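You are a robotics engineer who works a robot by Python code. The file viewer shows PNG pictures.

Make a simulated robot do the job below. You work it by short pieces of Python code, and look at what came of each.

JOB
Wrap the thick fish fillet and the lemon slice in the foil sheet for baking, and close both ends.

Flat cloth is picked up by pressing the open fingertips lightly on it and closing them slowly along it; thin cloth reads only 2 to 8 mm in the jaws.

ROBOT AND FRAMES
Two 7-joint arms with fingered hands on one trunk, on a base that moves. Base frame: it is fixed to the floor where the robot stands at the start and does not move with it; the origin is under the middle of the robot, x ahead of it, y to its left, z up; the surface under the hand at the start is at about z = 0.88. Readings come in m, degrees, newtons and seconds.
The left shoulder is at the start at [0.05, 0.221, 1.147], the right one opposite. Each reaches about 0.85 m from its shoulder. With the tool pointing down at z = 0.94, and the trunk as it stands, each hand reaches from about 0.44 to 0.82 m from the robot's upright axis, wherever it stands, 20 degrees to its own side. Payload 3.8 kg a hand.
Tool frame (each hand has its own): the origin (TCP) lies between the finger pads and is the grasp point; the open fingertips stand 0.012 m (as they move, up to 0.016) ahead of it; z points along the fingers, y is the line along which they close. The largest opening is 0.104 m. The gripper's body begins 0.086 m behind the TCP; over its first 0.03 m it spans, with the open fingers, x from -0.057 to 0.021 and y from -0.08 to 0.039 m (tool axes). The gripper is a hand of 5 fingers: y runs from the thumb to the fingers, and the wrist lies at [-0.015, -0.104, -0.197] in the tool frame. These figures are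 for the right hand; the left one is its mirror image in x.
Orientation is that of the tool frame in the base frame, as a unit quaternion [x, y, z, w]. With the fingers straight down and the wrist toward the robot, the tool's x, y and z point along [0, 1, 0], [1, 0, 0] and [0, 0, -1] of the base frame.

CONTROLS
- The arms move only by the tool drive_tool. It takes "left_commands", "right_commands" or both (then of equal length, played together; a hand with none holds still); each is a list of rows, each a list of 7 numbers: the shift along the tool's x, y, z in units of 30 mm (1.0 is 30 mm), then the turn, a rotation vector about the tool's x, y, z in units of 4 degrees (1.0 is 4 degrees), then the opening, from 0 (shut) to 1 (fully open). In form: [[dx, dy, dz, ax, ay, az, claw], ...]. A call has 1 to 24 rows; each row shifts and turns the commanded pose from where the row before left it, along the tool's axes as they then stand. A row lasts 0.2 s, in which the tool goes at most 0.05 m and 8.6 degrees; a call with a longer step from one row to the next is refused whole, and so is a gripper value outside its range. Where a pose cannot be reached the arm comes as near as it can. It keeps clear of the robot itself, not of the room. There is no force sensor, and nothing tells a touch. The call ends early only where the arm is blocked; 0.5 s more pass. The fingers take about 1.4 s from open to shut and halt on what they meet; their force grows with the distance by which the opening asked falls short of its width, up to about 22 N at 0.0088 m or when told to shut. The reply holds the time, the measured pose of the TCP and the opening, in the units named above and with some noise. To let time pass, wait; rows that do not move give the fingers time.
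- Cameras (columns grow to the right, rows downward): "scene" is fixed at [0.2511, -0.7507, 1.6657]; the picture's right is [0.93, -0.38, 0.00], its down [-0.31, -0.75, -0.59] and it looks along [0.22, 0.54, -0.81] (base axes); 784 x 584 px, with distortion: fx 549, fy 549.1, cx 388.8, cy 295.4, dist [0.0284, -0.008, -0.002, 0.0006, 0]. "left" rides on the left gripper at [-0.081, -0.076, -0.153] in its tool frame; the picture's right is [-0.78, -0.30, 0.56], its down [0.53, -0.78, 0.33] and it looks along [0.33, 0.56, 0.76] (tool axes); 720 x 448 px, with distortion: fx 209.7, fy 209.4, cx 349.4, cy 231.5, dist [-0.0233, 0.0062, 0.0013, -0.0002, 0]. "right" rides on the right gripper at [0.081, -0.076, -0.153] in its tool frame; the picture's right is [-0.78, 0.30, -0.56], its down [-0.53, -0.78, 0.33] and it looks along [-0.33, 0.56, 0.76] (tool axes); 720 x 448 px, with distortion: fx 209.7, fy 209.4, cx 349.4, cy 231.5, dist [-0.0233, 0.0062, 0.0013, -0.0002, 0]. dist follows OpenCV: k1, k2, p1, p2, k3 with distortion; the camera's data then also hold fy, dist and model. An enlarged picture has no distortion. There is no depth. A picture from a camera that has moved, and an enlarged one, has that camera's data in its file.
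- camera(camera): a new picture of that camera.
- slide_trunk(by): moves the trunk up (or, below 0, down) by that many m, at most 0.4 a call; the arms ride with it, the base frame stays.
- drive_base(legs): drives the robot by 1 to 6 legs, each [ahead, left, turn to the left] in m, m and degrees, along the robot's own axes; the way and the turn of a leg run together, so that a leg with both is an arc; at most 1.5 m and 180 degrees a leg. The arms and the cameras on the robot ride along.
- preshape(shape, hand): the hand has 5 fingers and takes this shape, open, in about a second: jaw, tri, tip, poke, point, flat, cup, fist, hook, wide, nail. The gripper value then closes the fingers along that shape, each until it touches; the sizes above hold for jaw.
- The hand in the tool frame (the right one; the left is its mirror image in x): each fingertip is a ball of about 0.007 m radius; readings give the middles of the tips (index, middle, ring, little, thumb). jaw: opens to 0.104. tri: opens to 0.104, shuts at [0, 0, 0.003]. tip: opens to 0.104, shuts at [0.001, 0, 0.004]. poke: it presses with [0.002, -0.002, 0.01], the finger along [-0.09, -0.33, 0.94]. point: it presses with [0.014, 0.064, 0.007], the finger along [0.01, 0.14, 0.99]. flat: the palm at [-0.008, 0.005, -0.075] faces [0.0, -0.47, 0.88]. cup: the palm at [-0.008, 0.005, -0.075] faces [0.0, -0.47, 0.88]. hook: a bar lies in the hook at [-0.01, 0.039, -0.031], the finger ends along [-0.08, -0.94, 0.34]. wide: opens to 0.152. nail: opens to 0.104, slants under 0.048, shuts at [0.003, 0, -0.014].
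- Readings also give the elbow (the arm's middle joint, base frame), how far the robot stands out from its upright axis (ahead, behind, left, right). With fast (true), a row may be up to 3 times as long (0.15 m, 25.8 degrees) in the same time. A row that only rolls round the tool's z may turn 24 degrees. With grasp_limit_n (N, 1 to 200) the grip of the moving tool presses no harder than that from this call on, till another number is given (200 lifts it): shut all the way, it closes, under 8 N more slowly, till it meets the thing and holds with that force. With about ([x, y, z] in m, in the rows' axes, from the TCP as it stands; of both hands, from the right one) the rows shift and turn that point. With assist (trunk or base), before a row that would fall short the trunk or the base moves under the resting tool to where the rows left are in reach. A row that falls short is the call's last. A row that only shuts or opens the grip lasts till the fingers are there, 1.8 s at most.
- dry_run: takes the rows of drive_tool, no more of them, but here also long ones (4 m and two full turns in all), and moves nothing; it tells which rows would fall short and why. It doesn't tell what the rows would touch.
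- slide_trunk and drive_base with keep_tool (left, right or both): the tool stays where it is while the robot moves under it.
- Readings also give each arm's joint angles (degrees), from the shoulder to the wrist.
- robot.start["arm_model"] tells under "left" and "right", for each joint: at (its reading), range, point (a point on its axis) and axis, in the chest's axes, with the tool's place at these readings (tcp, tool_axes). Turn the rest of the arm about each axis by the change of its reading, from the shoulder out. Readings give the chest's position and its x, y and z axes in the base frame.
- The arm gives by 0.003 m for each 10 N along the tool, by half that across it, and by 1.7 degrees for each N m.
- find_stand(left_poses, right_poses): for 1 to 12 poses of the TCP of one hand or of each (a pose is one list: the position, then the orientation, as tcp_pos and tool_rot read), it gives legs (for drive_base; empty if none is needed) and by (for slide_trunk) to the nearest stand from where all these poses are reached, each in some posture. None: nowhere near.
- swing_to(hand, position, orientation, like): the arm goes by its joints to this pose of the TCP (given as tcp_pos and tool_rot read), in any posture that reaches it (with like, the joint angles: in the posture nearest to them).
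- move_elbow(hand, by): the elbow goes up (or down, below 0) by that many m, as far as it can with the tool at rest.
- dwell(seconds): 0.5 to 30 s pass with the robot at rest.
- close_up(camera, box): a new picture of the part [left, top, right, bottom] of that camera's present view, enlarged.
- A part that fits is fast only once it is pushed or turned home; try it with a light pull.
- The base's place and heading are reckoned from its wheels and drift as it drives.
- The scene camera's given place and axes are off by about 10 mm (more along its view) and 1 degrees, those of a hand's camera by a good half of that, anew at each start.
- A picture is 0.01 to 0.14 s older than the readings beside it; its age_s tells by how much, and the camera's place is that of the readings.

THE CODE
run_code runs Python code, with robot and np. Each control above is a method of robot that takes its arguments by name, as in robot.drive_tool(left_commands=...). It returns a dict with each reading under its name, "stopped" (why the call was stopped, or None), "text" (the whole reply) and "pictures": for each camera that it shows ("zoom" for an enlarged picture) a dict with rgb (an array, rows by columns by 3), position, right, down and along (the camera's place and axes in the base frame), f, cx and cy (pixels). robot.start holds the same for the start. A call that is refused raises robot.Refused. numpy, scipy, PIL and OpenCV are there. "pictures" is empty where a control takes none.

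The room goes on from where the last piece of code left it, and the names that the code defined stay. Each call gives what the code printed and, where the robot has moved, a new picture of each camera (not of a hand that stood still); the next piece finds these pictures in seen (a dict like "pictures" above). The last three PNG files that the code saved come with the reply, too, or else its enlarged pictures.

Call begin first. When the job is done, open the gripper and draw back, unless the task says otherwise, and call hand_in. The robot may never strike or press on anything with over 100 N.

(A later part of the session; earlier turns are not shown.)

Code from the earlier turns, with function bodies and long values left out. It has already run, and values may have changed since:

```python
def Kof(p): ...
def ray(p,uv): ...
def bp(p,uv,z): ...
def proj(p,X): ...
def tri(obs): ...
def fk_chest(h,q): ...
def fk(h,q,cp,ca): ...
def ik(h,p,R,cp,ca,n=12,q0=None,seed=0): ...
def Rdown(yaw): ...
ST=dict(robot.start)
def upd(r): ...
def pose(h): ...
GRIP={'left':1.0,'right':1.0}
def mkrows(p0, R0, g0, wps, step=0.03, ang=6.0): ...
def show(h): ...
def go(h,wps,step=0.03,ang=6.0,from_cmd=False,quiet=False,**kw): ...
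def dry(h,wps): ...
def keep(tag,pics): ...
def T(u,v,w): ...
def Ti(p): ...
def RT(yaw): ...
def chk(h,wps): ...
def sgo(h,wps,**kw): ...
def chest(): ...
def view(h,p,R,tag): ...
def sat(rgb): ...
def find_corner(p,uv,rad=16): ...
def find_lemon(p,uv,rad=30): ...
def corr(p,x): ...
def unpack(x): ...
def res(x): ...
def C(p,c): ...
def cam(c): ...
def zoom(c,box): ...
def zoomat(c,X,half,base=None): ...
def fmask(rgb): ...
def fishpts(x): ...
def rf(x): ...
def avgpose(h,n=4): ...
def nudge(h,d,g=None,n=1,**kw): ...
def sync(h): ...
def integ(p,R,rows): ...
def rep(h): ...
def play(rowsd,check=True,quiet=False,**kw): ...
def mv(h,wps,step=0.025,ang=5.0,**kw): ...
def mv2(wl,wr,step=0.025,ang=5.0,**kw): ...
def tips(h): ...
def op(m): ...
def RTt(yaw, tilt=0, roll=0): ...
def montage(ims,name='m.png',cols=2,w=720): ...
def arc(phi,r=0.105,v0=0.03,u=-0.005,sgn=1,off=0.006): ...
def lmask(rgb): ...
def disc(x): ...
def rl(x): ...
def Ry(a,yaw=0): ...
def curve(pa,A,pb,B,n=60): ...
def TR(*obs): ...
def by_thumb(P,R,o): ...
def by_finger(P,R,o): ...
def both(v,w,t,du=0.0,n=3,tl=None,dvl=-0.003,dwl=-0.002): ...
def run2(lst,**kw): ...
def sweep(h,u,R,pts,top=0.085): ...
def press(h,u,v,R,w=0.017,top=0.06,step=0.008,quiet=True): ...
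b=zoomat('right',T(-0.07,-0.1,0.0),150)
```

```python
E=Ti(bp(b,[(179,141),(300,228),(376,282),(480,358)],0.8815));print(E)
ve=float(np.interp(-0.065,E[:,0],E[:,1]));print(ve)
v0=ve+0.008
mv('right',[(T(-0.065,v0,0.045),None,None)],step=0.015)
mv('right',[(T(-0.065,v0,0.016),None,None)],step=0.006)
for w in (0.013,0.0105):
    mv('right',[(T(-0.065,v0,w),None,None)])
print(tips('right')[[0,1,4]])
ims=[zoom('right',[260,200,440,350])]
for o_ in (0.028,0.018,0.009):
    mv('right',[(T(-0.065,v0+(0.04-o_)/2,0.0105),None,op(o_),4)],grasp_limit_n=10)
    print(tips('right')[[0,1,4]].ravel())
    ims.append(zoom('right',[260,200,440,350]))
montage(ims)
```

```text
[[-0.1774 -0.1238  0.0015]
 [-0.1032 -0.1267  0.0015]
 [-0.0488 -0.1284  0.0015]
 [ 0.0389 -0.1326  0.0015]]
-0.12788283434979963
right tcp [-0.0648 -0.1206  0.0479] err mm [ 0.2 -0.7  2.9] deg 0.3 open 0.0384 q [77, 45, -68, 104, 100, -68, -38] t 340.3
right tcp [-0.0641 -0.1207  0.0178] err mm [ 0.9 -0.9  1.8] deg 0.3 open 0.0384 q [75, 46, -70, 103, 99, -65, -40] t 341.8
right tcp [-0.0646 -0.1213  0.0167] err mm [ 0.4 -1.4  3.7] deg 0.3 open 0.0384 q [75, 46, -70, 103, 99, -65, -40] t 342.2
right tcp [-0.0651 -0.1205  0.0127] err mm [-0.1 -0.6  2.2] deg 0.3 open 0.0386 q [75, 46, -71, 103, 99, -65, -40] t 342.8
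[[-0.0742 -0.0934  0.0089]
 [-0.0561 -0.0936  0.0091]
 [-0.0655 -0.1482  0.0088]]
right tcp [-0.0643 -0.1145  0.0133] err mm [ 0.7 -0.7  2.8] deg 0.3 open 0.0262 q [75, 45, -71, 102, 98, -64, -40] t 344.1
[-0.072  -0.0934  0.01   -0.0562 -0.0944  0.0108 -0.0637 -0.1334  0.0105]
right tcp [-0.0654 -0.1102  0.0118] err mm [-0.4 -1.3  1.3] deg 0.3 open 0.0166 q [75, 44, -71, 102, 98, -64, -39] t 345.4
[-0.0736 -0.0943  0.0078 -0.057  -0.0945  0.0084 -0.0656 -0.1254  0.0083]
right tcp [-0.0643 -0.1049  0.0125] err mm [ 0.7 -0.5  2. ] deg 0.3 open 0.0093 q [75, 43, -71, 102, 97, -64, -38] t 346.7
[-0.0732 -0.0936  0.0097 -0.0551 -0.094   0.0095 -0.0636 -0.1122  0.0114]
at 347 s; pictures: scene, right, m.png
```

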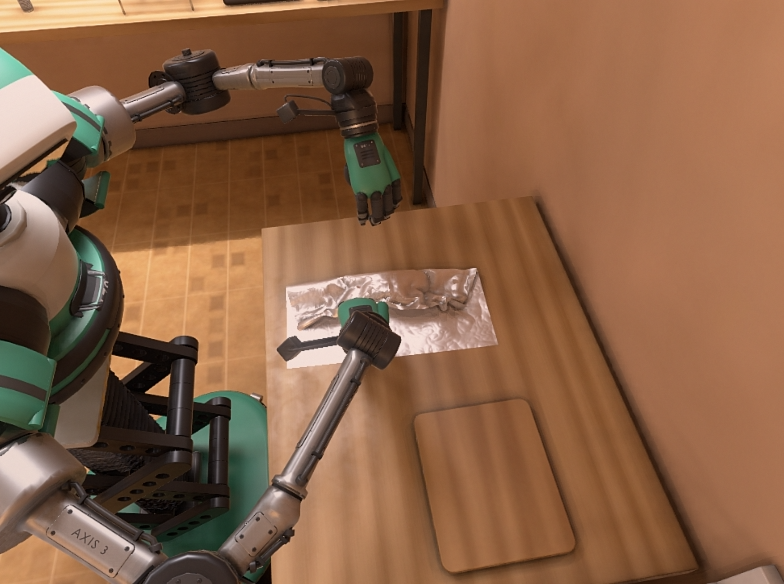

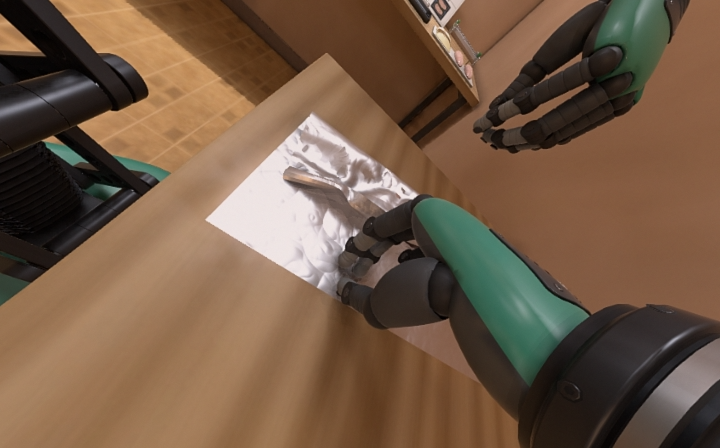

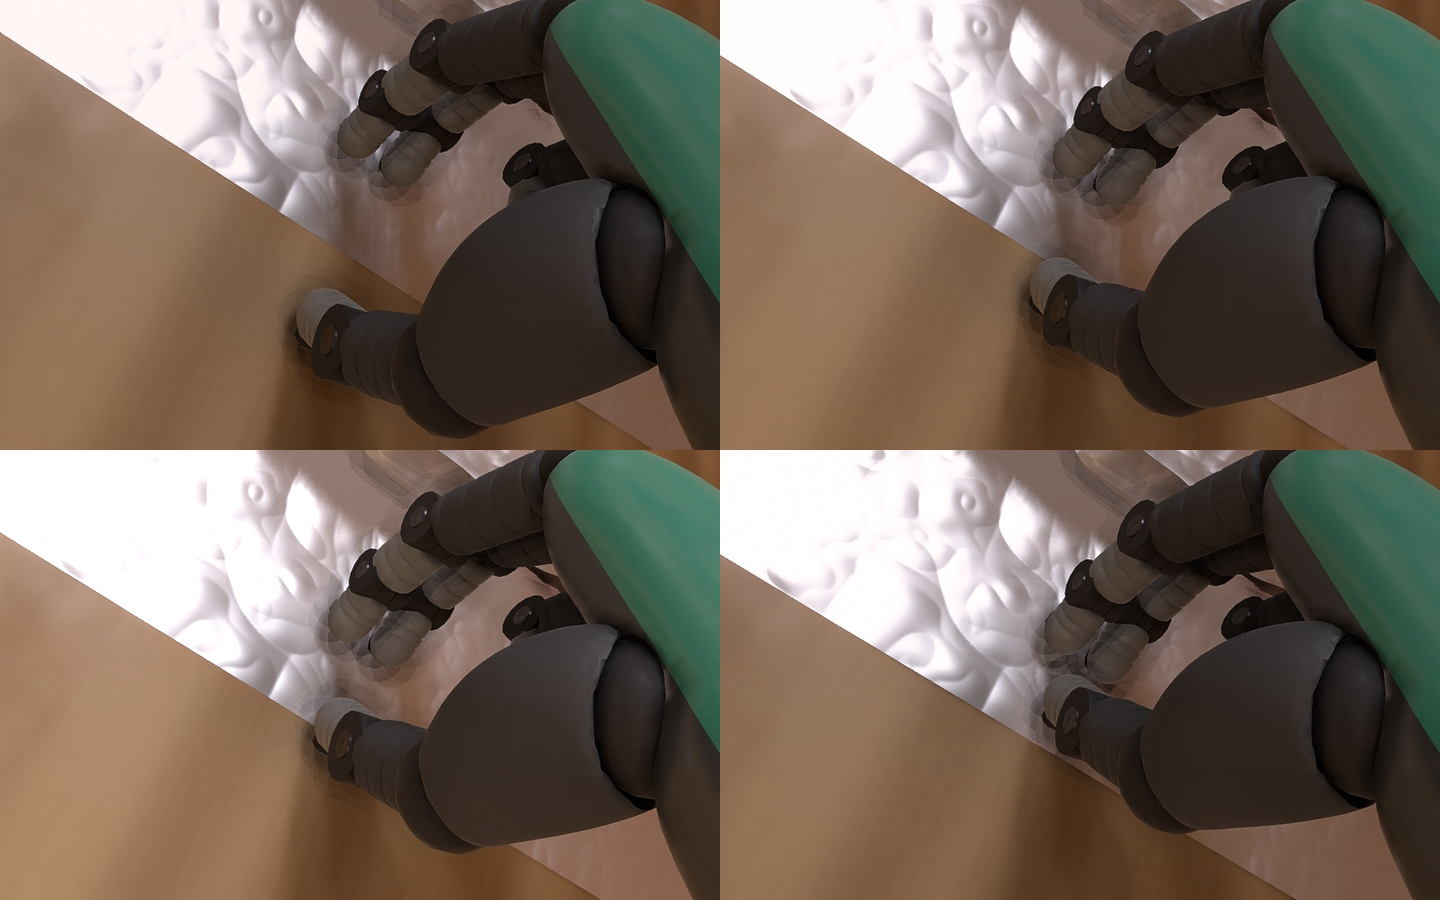

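```python
mv('right',[(T(-0.065,v0+0.0155,0.025),None,None),(T(-0.068,v0,0.025),RTt(90,-2.5),op(0.04),4)],step=0.006)
mv('right',[(T(-0.068,v0,0.014),None,None)],step=0.006)
for w in (0.011,0.0085):
    mv('right',[(T(-0.068,v0,w),None,None)])
print(tips('right')[[0,1,4]])
ims=[zoom('right',[260,200,440,350])]
for o_ in (0.026,0.018,0.010):
    mv('right',[(T(-0.068,v0+(0.04-o_)/2,0.0085),None,op(o_),5)],grasp_limit_n=12)
    print(tips('right')[[0,1,4]].ravel())
    ims.append(zoom('right',[260,200,440,350]))
montage(ims)
```

```text
right tcp [-0.0672 -0.121   0.0282] err mm [ 0.8 -1.1  3.2] deg 0.4 open 0.0397 q [75, 46, -69, 104, 100, -66, -40] t 349.6
right tcp [-0.0669 -0.1215  0.0172] err mm [ 1.1 -1.6  3.2] deg 0.3 open 0.0401 q [74, 46, -69, 103, 99, -65, -41] t 350.3
right tcp [-0.0664 -0.1216  0.0133] err mm [ 1.6 -1.7  2.3] deg 0.4 open 0.0403 q [73, 46, -69, 104, 99, -65, -41] t 351.2
right tcp [-0.0663 -0.1216  0.0133] err mm [ 1.7 -1.7  4.8] deg 0.4 open 0.0403 q [73, 46, -69, 103, 99, -65, -41] t 351.7
[[-0.0756 -0.0946  0.011 ]
 [-0.0572 -0.0943  0.0109]
 [-0.0664 -0.1493  0.0093]]
right tcp [-0.0681 -0.1117  0.0128] err mm [-0.1  1.1  4.3] deg 0.4 open 0.0253 q [73, 45, -70, 103, 98, -64, -40] t 353.2
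[-0.0763 -0.0912  0.0096 -0.0584 -0.0918  0.0105 -0.068  -0.1301  0.0085]
right tcp [-0.0681 -0.1107  0.0103] err mm [-0.1 -1.8  1.8] deg 0.4 open 0.0179 q [73, 44, -70, 103, 98, -64, -40] t 355.1
[-0.0757 -0.0992  0.0084 -0.0595 -0.0984  0.0092 -0.0702 -0.1187  0.0097]
right tcp [-0.0685 -0.1053  0.0108] err mm [-0.5 -0.4  2.3] deg 0.4 open 0.01 q [75, 44, -72, 103, 98, -63, -40] t 357.1
[-0.0765 -0.0938  0.0074 -0.0597 -0.0944  0.0085 -0.0678 -0.1132  0.0089]
at 357 s; pictures: scene, right, m.png
```

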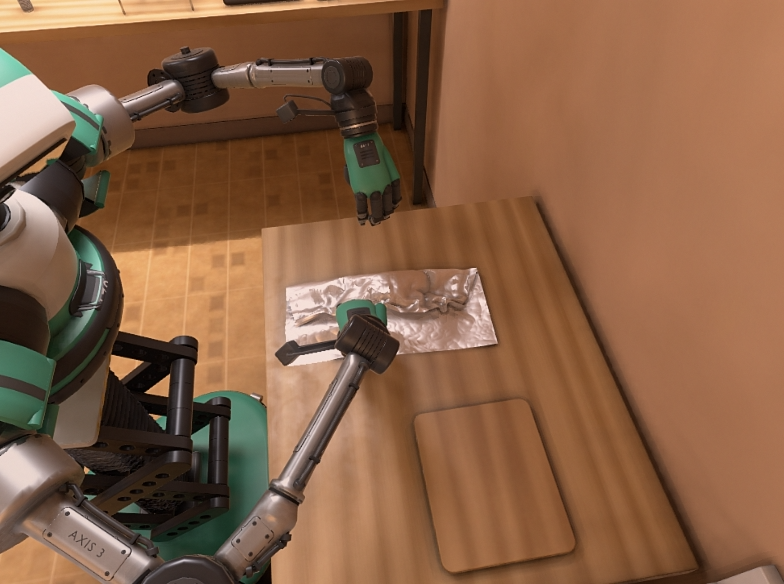

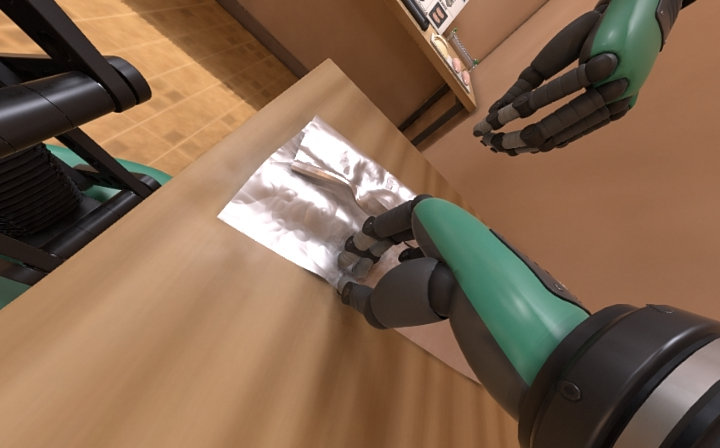

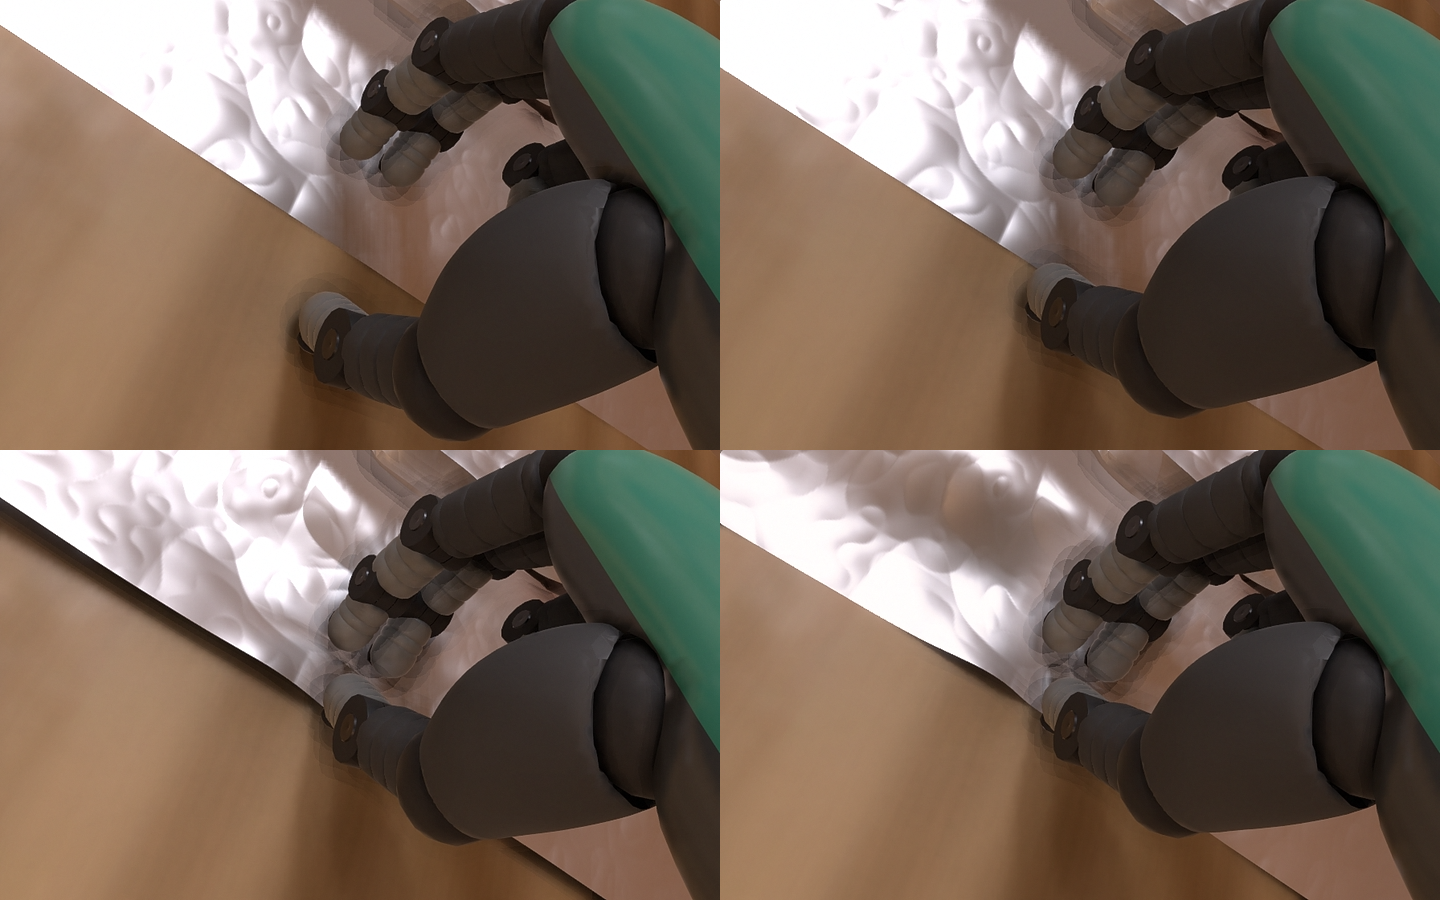

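```python
mv('right',[(T(-0.068,v0+0.017,0.0085),None,0.0,4),(None,None,0.0,3)],grasp_limit_n=12)
ims=[zoom('right',[260,200,440,350])]
mv('right',[(T(-0.068,v0+0.017,0.024),None,None)],step=0.004)
ims+=[zoom('right',[260,200,440,350]),zoom('scene',[270,220,520,406]),zoomat('left',T(0,-0.08,0.0),150)]
montage(ims)
```

```text
right tcp [-0.0672 -0.1041  0.0099] err mm [ 0.8 -1.2  1.4] deg 0.4 open 0.0046 q [75, 44, -72, 103, 98, -63, -40] t 360.2
right tcp [-0.0673 -0.1038  0.0264] err mm [ 0.7 -1.   2.4] deg 0.4 open 0.0003 q [76, 44, -71, 103, 99, -64, -39] t 361.5
at 362 s; pictures: scene, right, m.png
```

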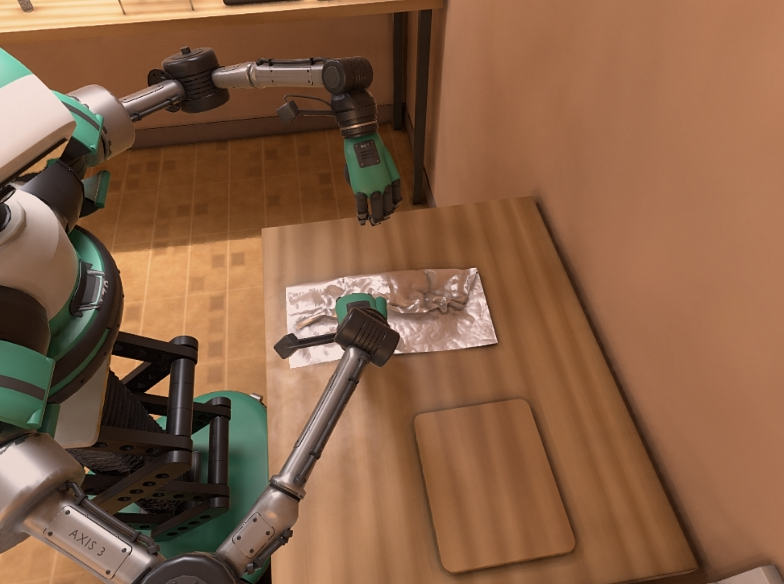

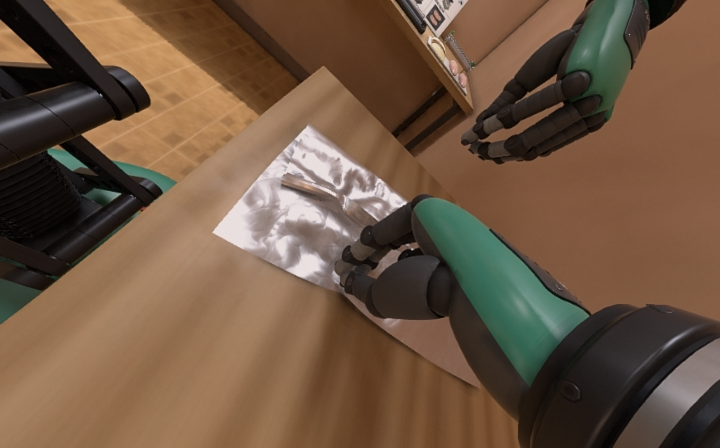

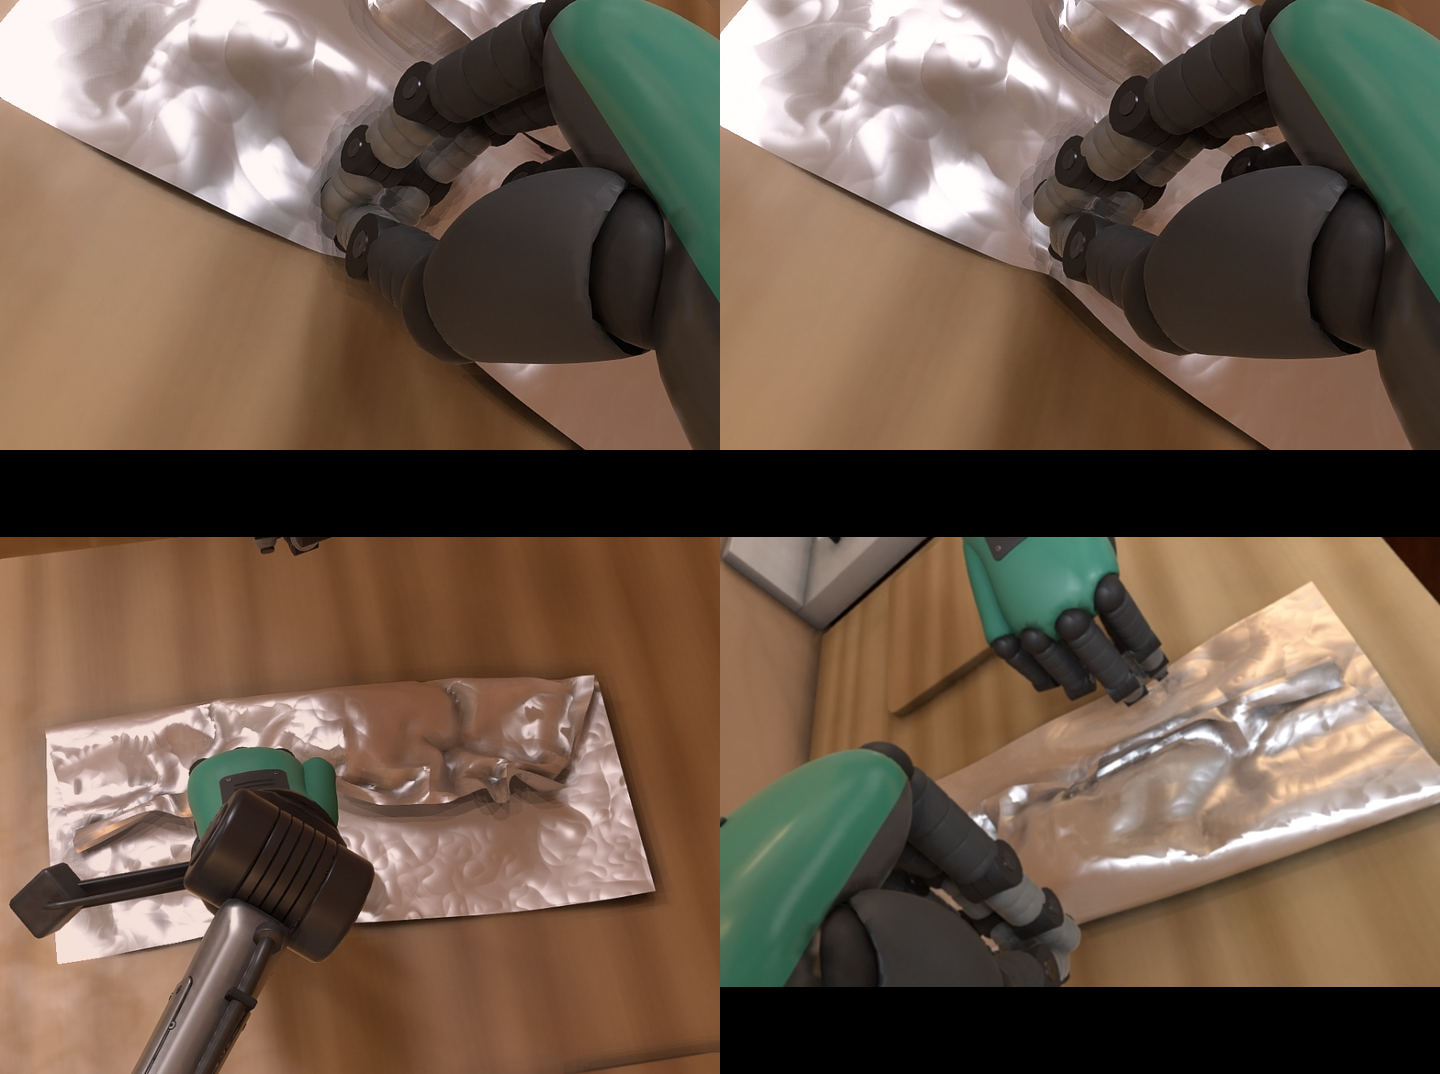

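```python
mv('left',[(T(0.06,0.07,0.14),RTt(-80,0),None)])
mv('right',[(T(-0.068,-0.100,0.04),None,None),(T(-0.068,-0.086,0.061),None,None)],step=0.005)
ims=[cam('right'),zoomat('left',T(0,-0.06,0.03),170)]
mv('right',[(T(-0.068,-0.066,0.076),RTt(90,3),None),(T(-0.068,-0.047,0.083),RTt(90,8),None)],step=0.005,ang=2)
ims+=[cam('right'),zoomat('left',T(0,-0.06,0.03),170)]
montage(ims)
a=zoom('scene',[270,220,520,406])
```

```text
left tcp [0.0604 0.0709 0.1372] err mm [ 0.4  0.9 -2.8] deg 0.4 open 0.0 q [88, 36, -60, 71, 101, -85, -47] t 362.8
right tcp [-0.0681 -0.0871  0.0634] err mm [-0.1 -1.1  2.4] deg 0.4 open 0.0003 q [80, 41, -69, 103, 99, -68, -34] t 365.3
right tcp [-0.0684 -0.0487  0.086 ] err mm [-0.4 -1.7  3. ] deg 0.2 open 0.0003 q [88, 29, -73, 97, 94, -76, -24] t 367.7
at 368 s; pictures: scene, right, left, m.png
```

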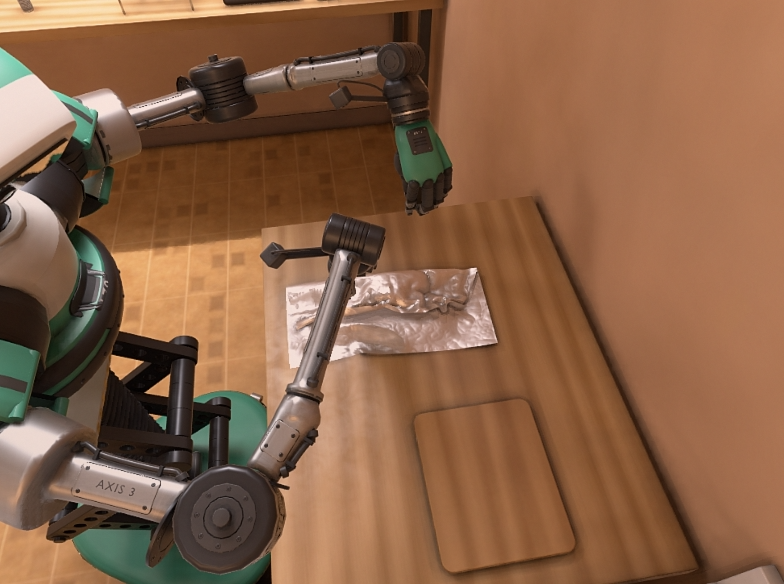

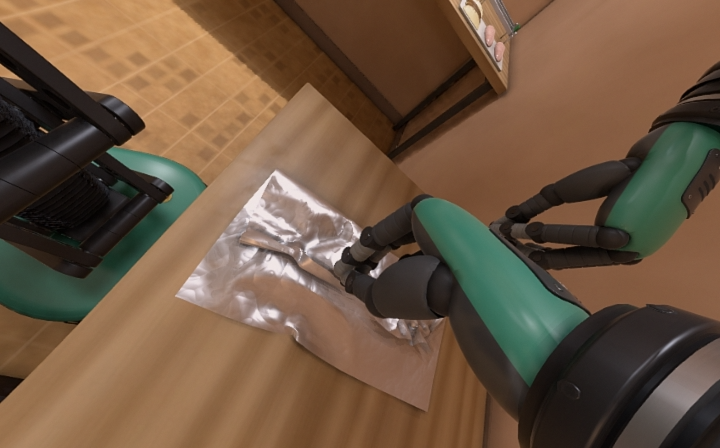

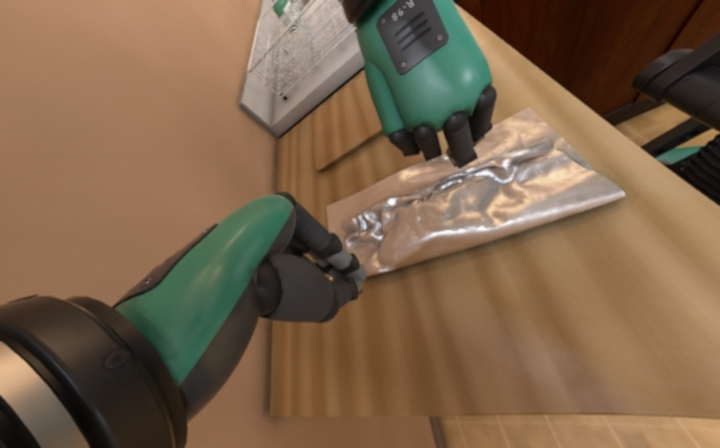

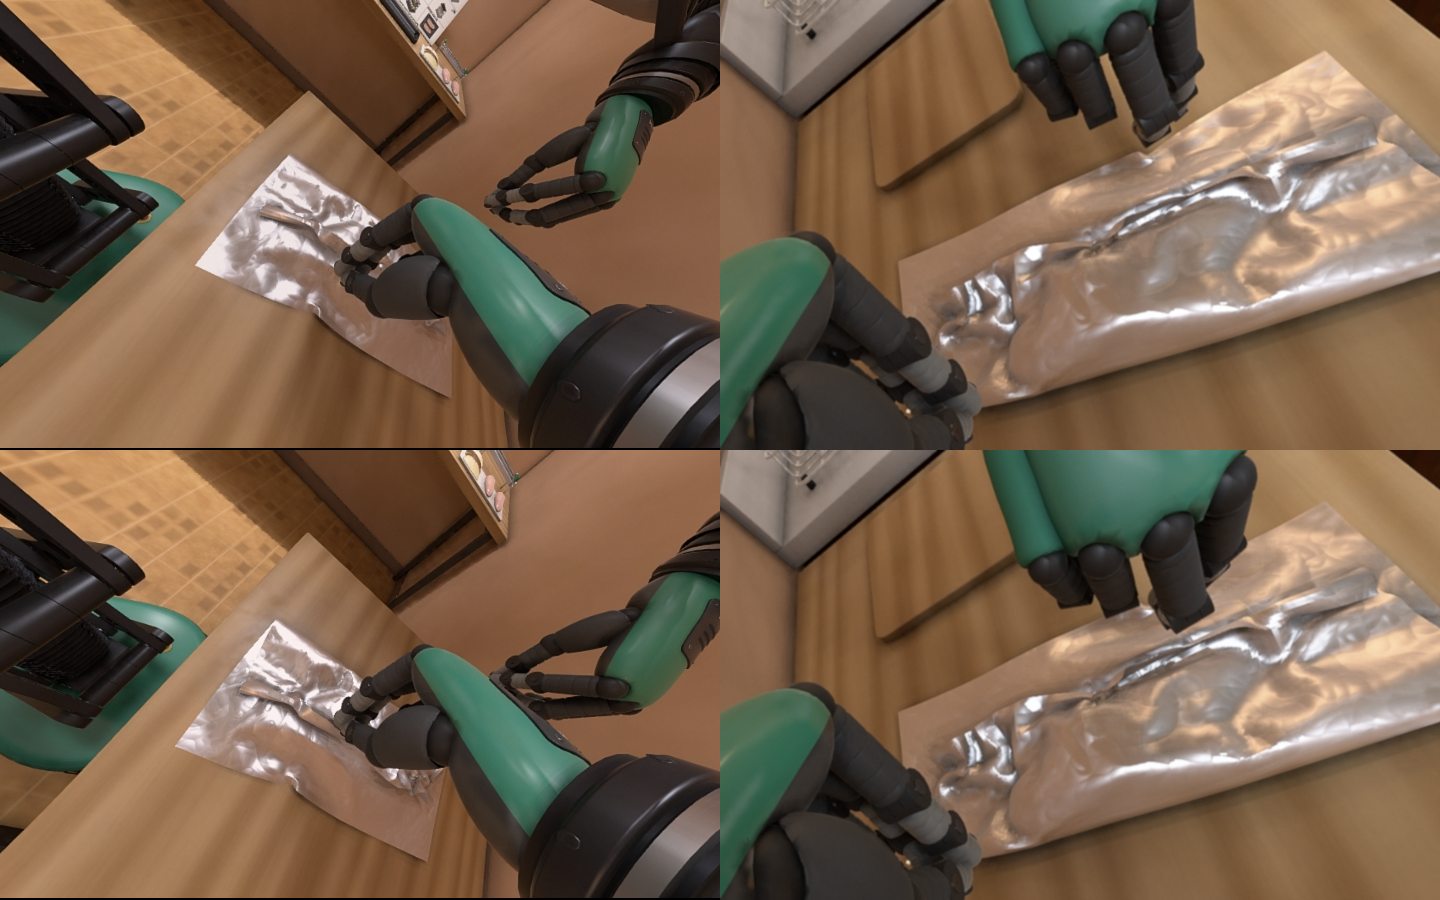

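```python
mv('right',[(T(-0.05,-0.17,0.085),RTt(90,-10),op(0.04)),(T(-0.05,-0.22,0.075),RTt(90,-30),None)])
b=zoomat('right',T(-0.04,-0.12,0.0),130);a=zoom('scene',[270,240,520,426]);c=zoomat('left',T(-0.03,-0.1,0.0),130)
```

```text
right tcp [-0.0503 -0.221   0.0763] err mm [-0.3 -1.   1.3] deg 0.1 open 0.0385 q [59, 61, -51, 95, 136, -67, -74] t 370.6
at 371 s; pictures: scene, right, 722_zoom.png, 723_zoom.png, 725_zoom.png
```

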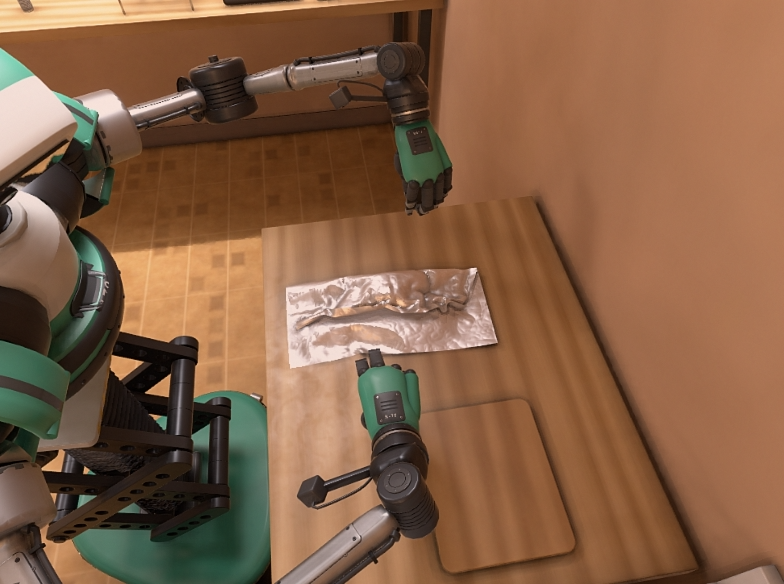

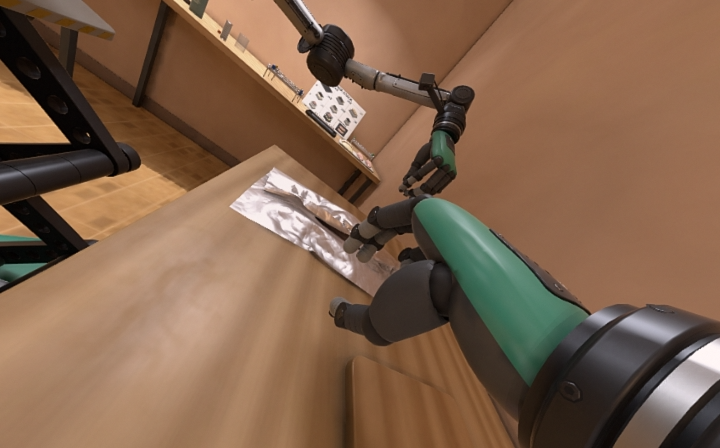

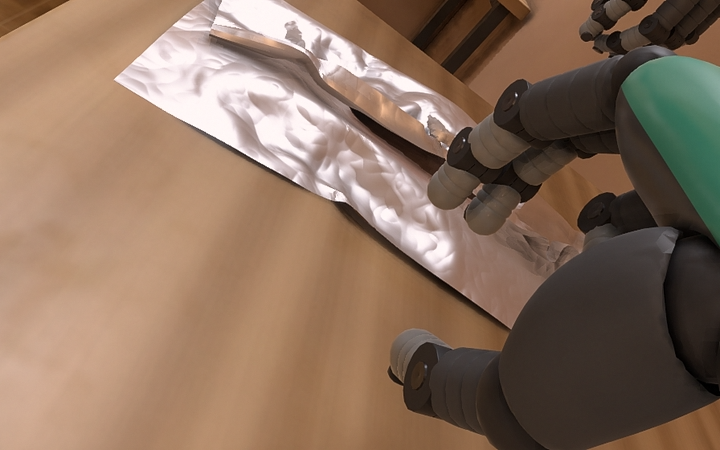

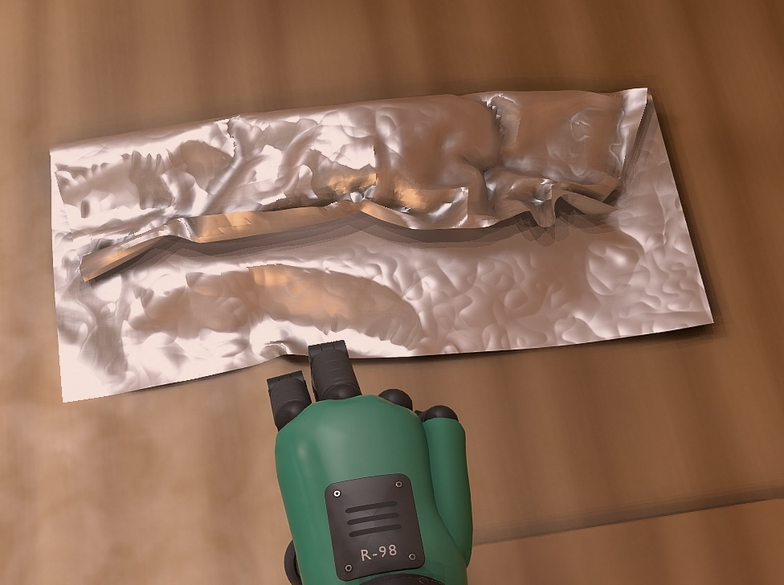

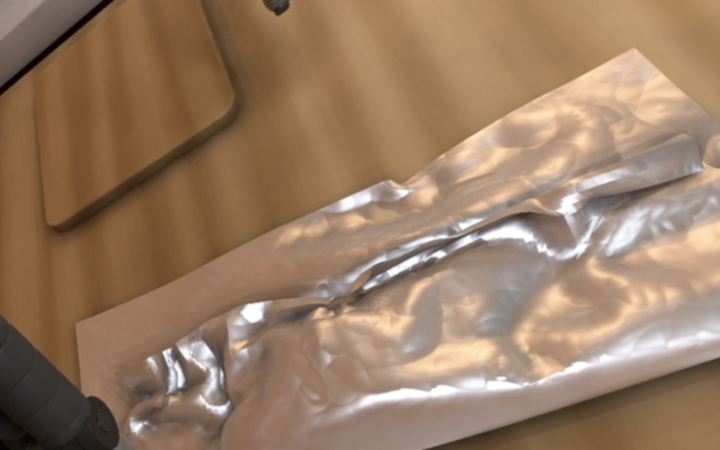

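```python
print(curve(b,[(113,79),(190,124),(270,167),(330,200),(346,203),(380,232),(420,262),(460,290),(500,320)],c,[(635,48),(540,95),(480,128),(430,164),(403,183),(388,180),(320,208),(240,248),(160,287),(77,324)]))
print(curve(a,[(63,402),(150,386),(230,370),(270,358),(290,354),(400,358),(500,351),(600,339),(712,323)],c,[(635,48),(540,95),(480,128),(430,164),(403,183),(388,180),(320,208),(240,248),(160,287),(77,324)]))
```

```text
[[-0.174  -0.1224 -0.0012  0.0001]
 [-0.1375 -0.1233  0.0003  0.0001]
 [-0.0964 -0.1201  0.001   0.0001]
 [-0.0614 -0.116   0.0002  0.    ]
 [-0.0545 -0.1177  0.005   0.0001]
 [-0.0315 -0.1223  0.0039  0.0001]
 [-0.0039 -0.1257  0.0034  0.0001]
 [ 0.0247 -0.1277  0.0028  0.0001]
 [ 0.0556 -0.1307  0.0016  0.0001]]
[[-0.1757 -0.1213 -0.0002  0.    ]
 [-0.1302 -0.121   0.0029  0.0001]
 [-0.088  -0.1177  0.0019  0.    ]
 [-0.0663 -0.1138  0.0016  0.    ]
 [-0.056  -0.1161  0.0066  0.0001]
 [ 0.0009 -0.126   0.0033  0.    ]
 [ 0.0536 -0.1299  0.0023  0.0002]
 [ 0.1073 -0.1323  0.004   0.0002]
 [ 0.1665 -0.135   0.0083  0.0002]]
at 371 s; pictures: none, as the robot has not moved
```

```python
mv('right',[(T(-0.05,-0.17,0.08),RTt(90,-2.5),None)])
r=upd(robot.preshape(shape='jaw',hand='right'));GRIP['right']=1.0
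ve=-0.119;v0=ve+0.008;u0=-0.048
mv('right',[(None,None,op(0.04),1),(T(u0,v0,0.05),None,None)],step=0.015)
mv('right',[(T(u0,v0,0.014),None,None)],step=0.006)
for w in (0.011,0.009):
    mv('right',[(T(u0,v0,w),None,None)])
print(tips('right')[[0,1,4]])
ims=[zoom('right',[260,200,440,350])]
for o_ in (0.026,0.018,0.010):
    mv('right',[(T(u0,v0+(0.04-o_)/2,0.009),None,op(o_),5)],grasp_limit_n=12)
    print(tips('right')[[0,1,4]].ravel())
    ims.append(zoom('right',[260,200,440,350]))
montage(ims)
```

```text
right tcp [-0.0493 -0.1715  0.0814] err mm [ 0.7 -1.5  1.4] deg 0.1 open 0.0385 q [79, 50, -64, 101, 107, -74, -45] t 372.4
right tcp [-0.0463 -0.1123  0.0518] err mm [ 1.7 -1.3  1.8] deg 0.2 open 0.0396 q [77, 42, -67, 99, 101, -69, -40] t 376.4
right tcp [-0.0472 -0.1112  0.016 ] err mm [ 0.8 -0.2  2. ] deg 0.2 open 0.0396 q [75, 42, -70, 98, 99, -66, -43] t 378.0
right tcp [-0.0469 -0.1128  0.0144] err mm [ 1.1 -1.8  3.4] deg 0.2 open 0.0396 q [75, 42, -70, 98, 99, -65, -43] t 378.6
right tcp [-0.0474 -0.1126  0.0142] err mm [ 0.6 -1.6  5.2] deg 0.2 open 0.0398 q [75, 42, -70, 98, 99, -65, -43] t 379.0
[[-0.0536 -0.087   0.0115]
 [-0.0366 -0.0848  0.011 ]
 [-0.047  -0.1407  0.0099]]
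right tcp [-0.0475 -0.1034  0.0114] err mm [0.5 0.6 2.4] deg 0.2 open 0.0212 q [75, 41, -70, 98, 98, -65, -42] t 380.5
[-0.0536 -0.0871  0.0085 -0.0369 -0.0864  0.0091 -0.0491 -0.1169  0.0101]
right tcp [-0.0479 -0.1014  0.0128] err mm [ 0.1 -1.4  3.8] deg 0.2 open 0.0141 q [75, 41, -70, 98, 98, -65, -42] t 382.3
[-0.0528 -0.088   0.0102 -0.0369 -0.0867  0.0095 -0.0474 -0.1105  0.0118]
right tcp [-0.0472 -0.0968  0.012 ] err mm [ 0.8 -0.8  3. ] deg 0.2 open 0.0098 q [75, 40, -70, 97, 98, -65, -41] t 384.5
[-0.0531 -0.0878  0.0091 -0.0359 -0.0856  0.0092 -0.0488 -0.1018  0.0113]
at 385 s; pictures: scene, right, m.png
```

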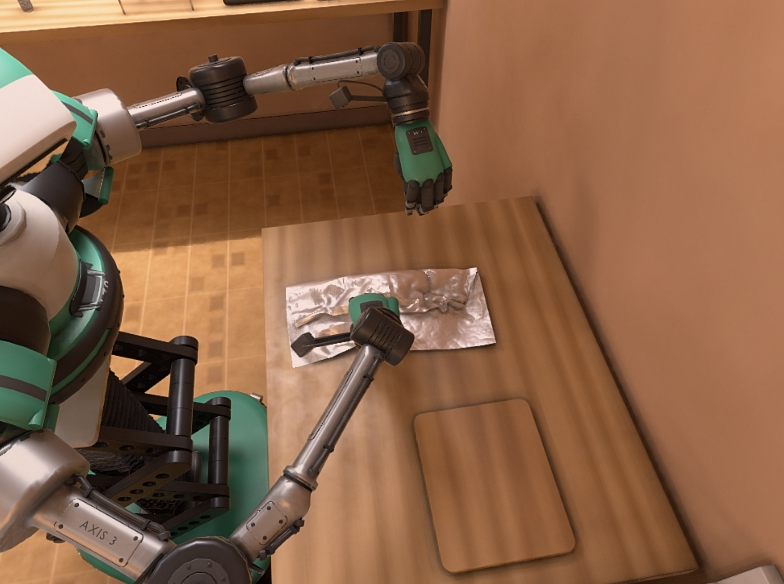

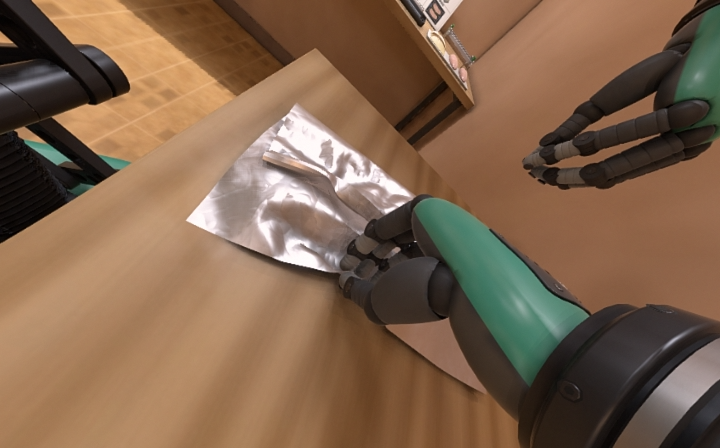

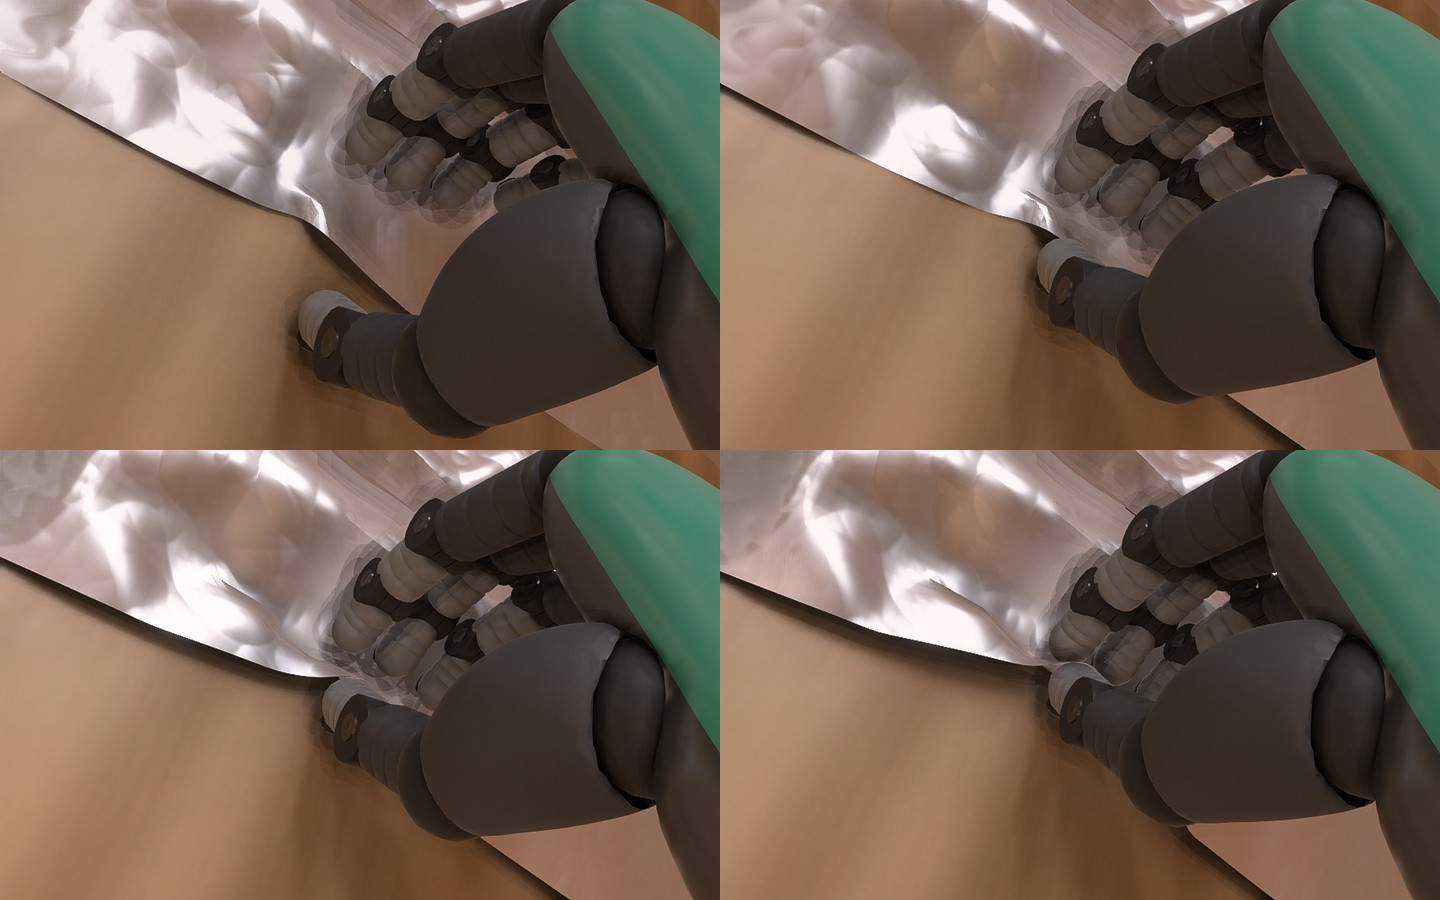

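```python
mv('right',[(T(u0,v0+0.017,0.009),None,0.0,4),(None,None,0.0,3)],grasp_limit_n=14)
ims=[zoom('right',[260,200,440,350])]
mv('right',[(T(u0,v0+0.014,0.024),None,None)],step=0.004)
ims+=[zoom('right',[260,200,440,350])]
mv('right',[(T(u0,-0.095,0.04),None,None),(T(u0,-0.085,0.055),None,None)],step=0.005)
ims+=[cam('right'),zoomat('left',T(0,-0.08,0.0),150)]
montage(ims)
```

```text
right tcp [-0.0471 -0.0955  0.0114] err mm [ 0.9 -1.5  2.4] deg 0.2 open 0.0012 q [75, 40, -70, 97, 98, -65, -41] t 386.9
right tcp [-0.0481 -0.098   0.0261] err mm [-0.1 -1.   2.1] deg 0.2 open 0.001 q [76, 40, -69, 98, 98, -66, -40] t 388.4
right tcp [-0.0478 -0.0859  0.0579] err mm [ 0.2 -0.9  2.9] deg 0.2 open 0.001 q [79, 38, -68, 98, 99, -69, -37] t 390.8
at 391 s; pictures: scene, right, m.png
```

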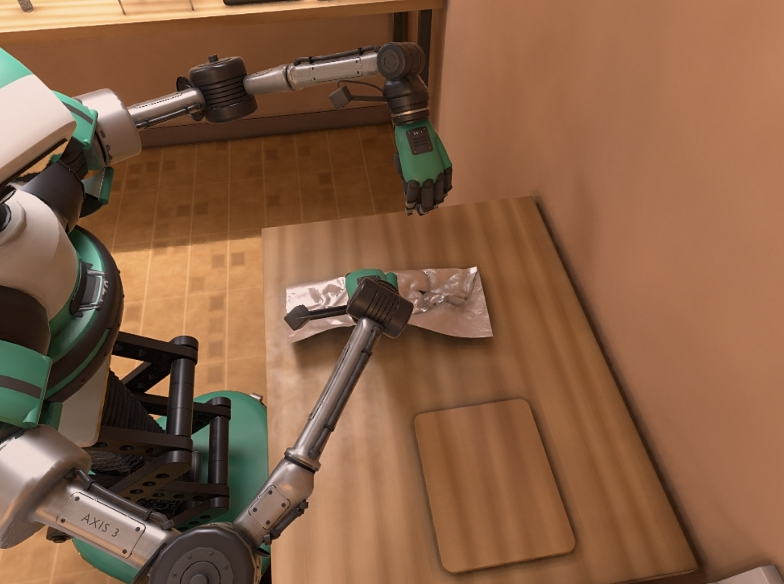

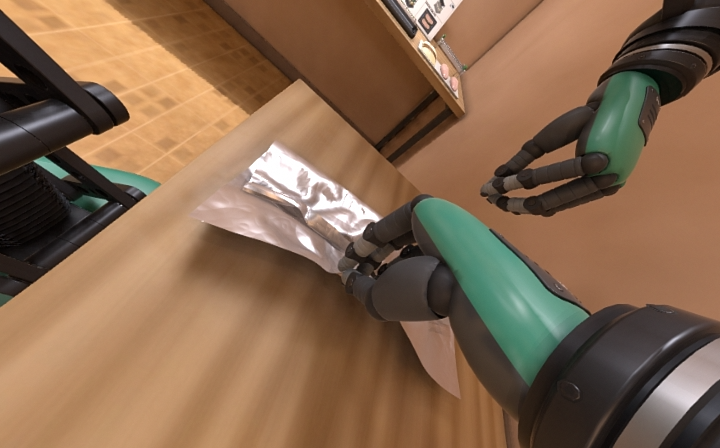

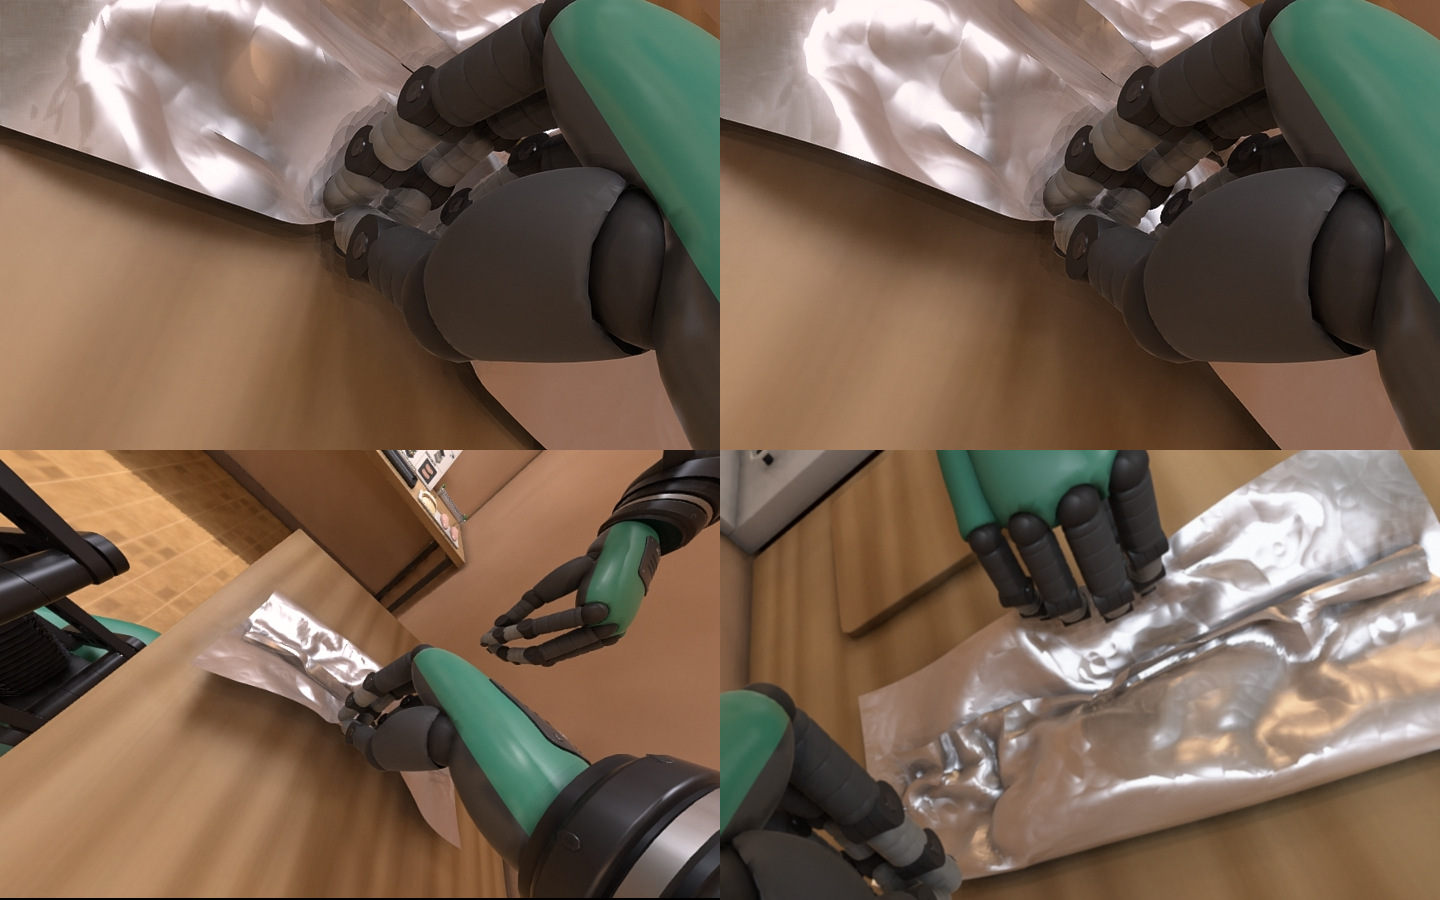

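```python
mv('right',[(T(u0,-0.078,0.075),RTt(90,0),None),(T(u0,-0.060,0.088),RTt(90,3),None)],step=0.005,ang=2)
a=zoom('scene',[270,220,520,406]);c=zoomat('left',T(0.02,-0.06,0.03),170)
```

```text
right tcp [-0.049  -0.06    0.0907] err mm [-1.  -0.   2.7] deg 0.3 open 0.001 q [87, 32, -71, 95, 98, -74, -30] t 396.8
at 397 s; pictures: scene, right, 763_zoom.png, 765_zoom.png
```

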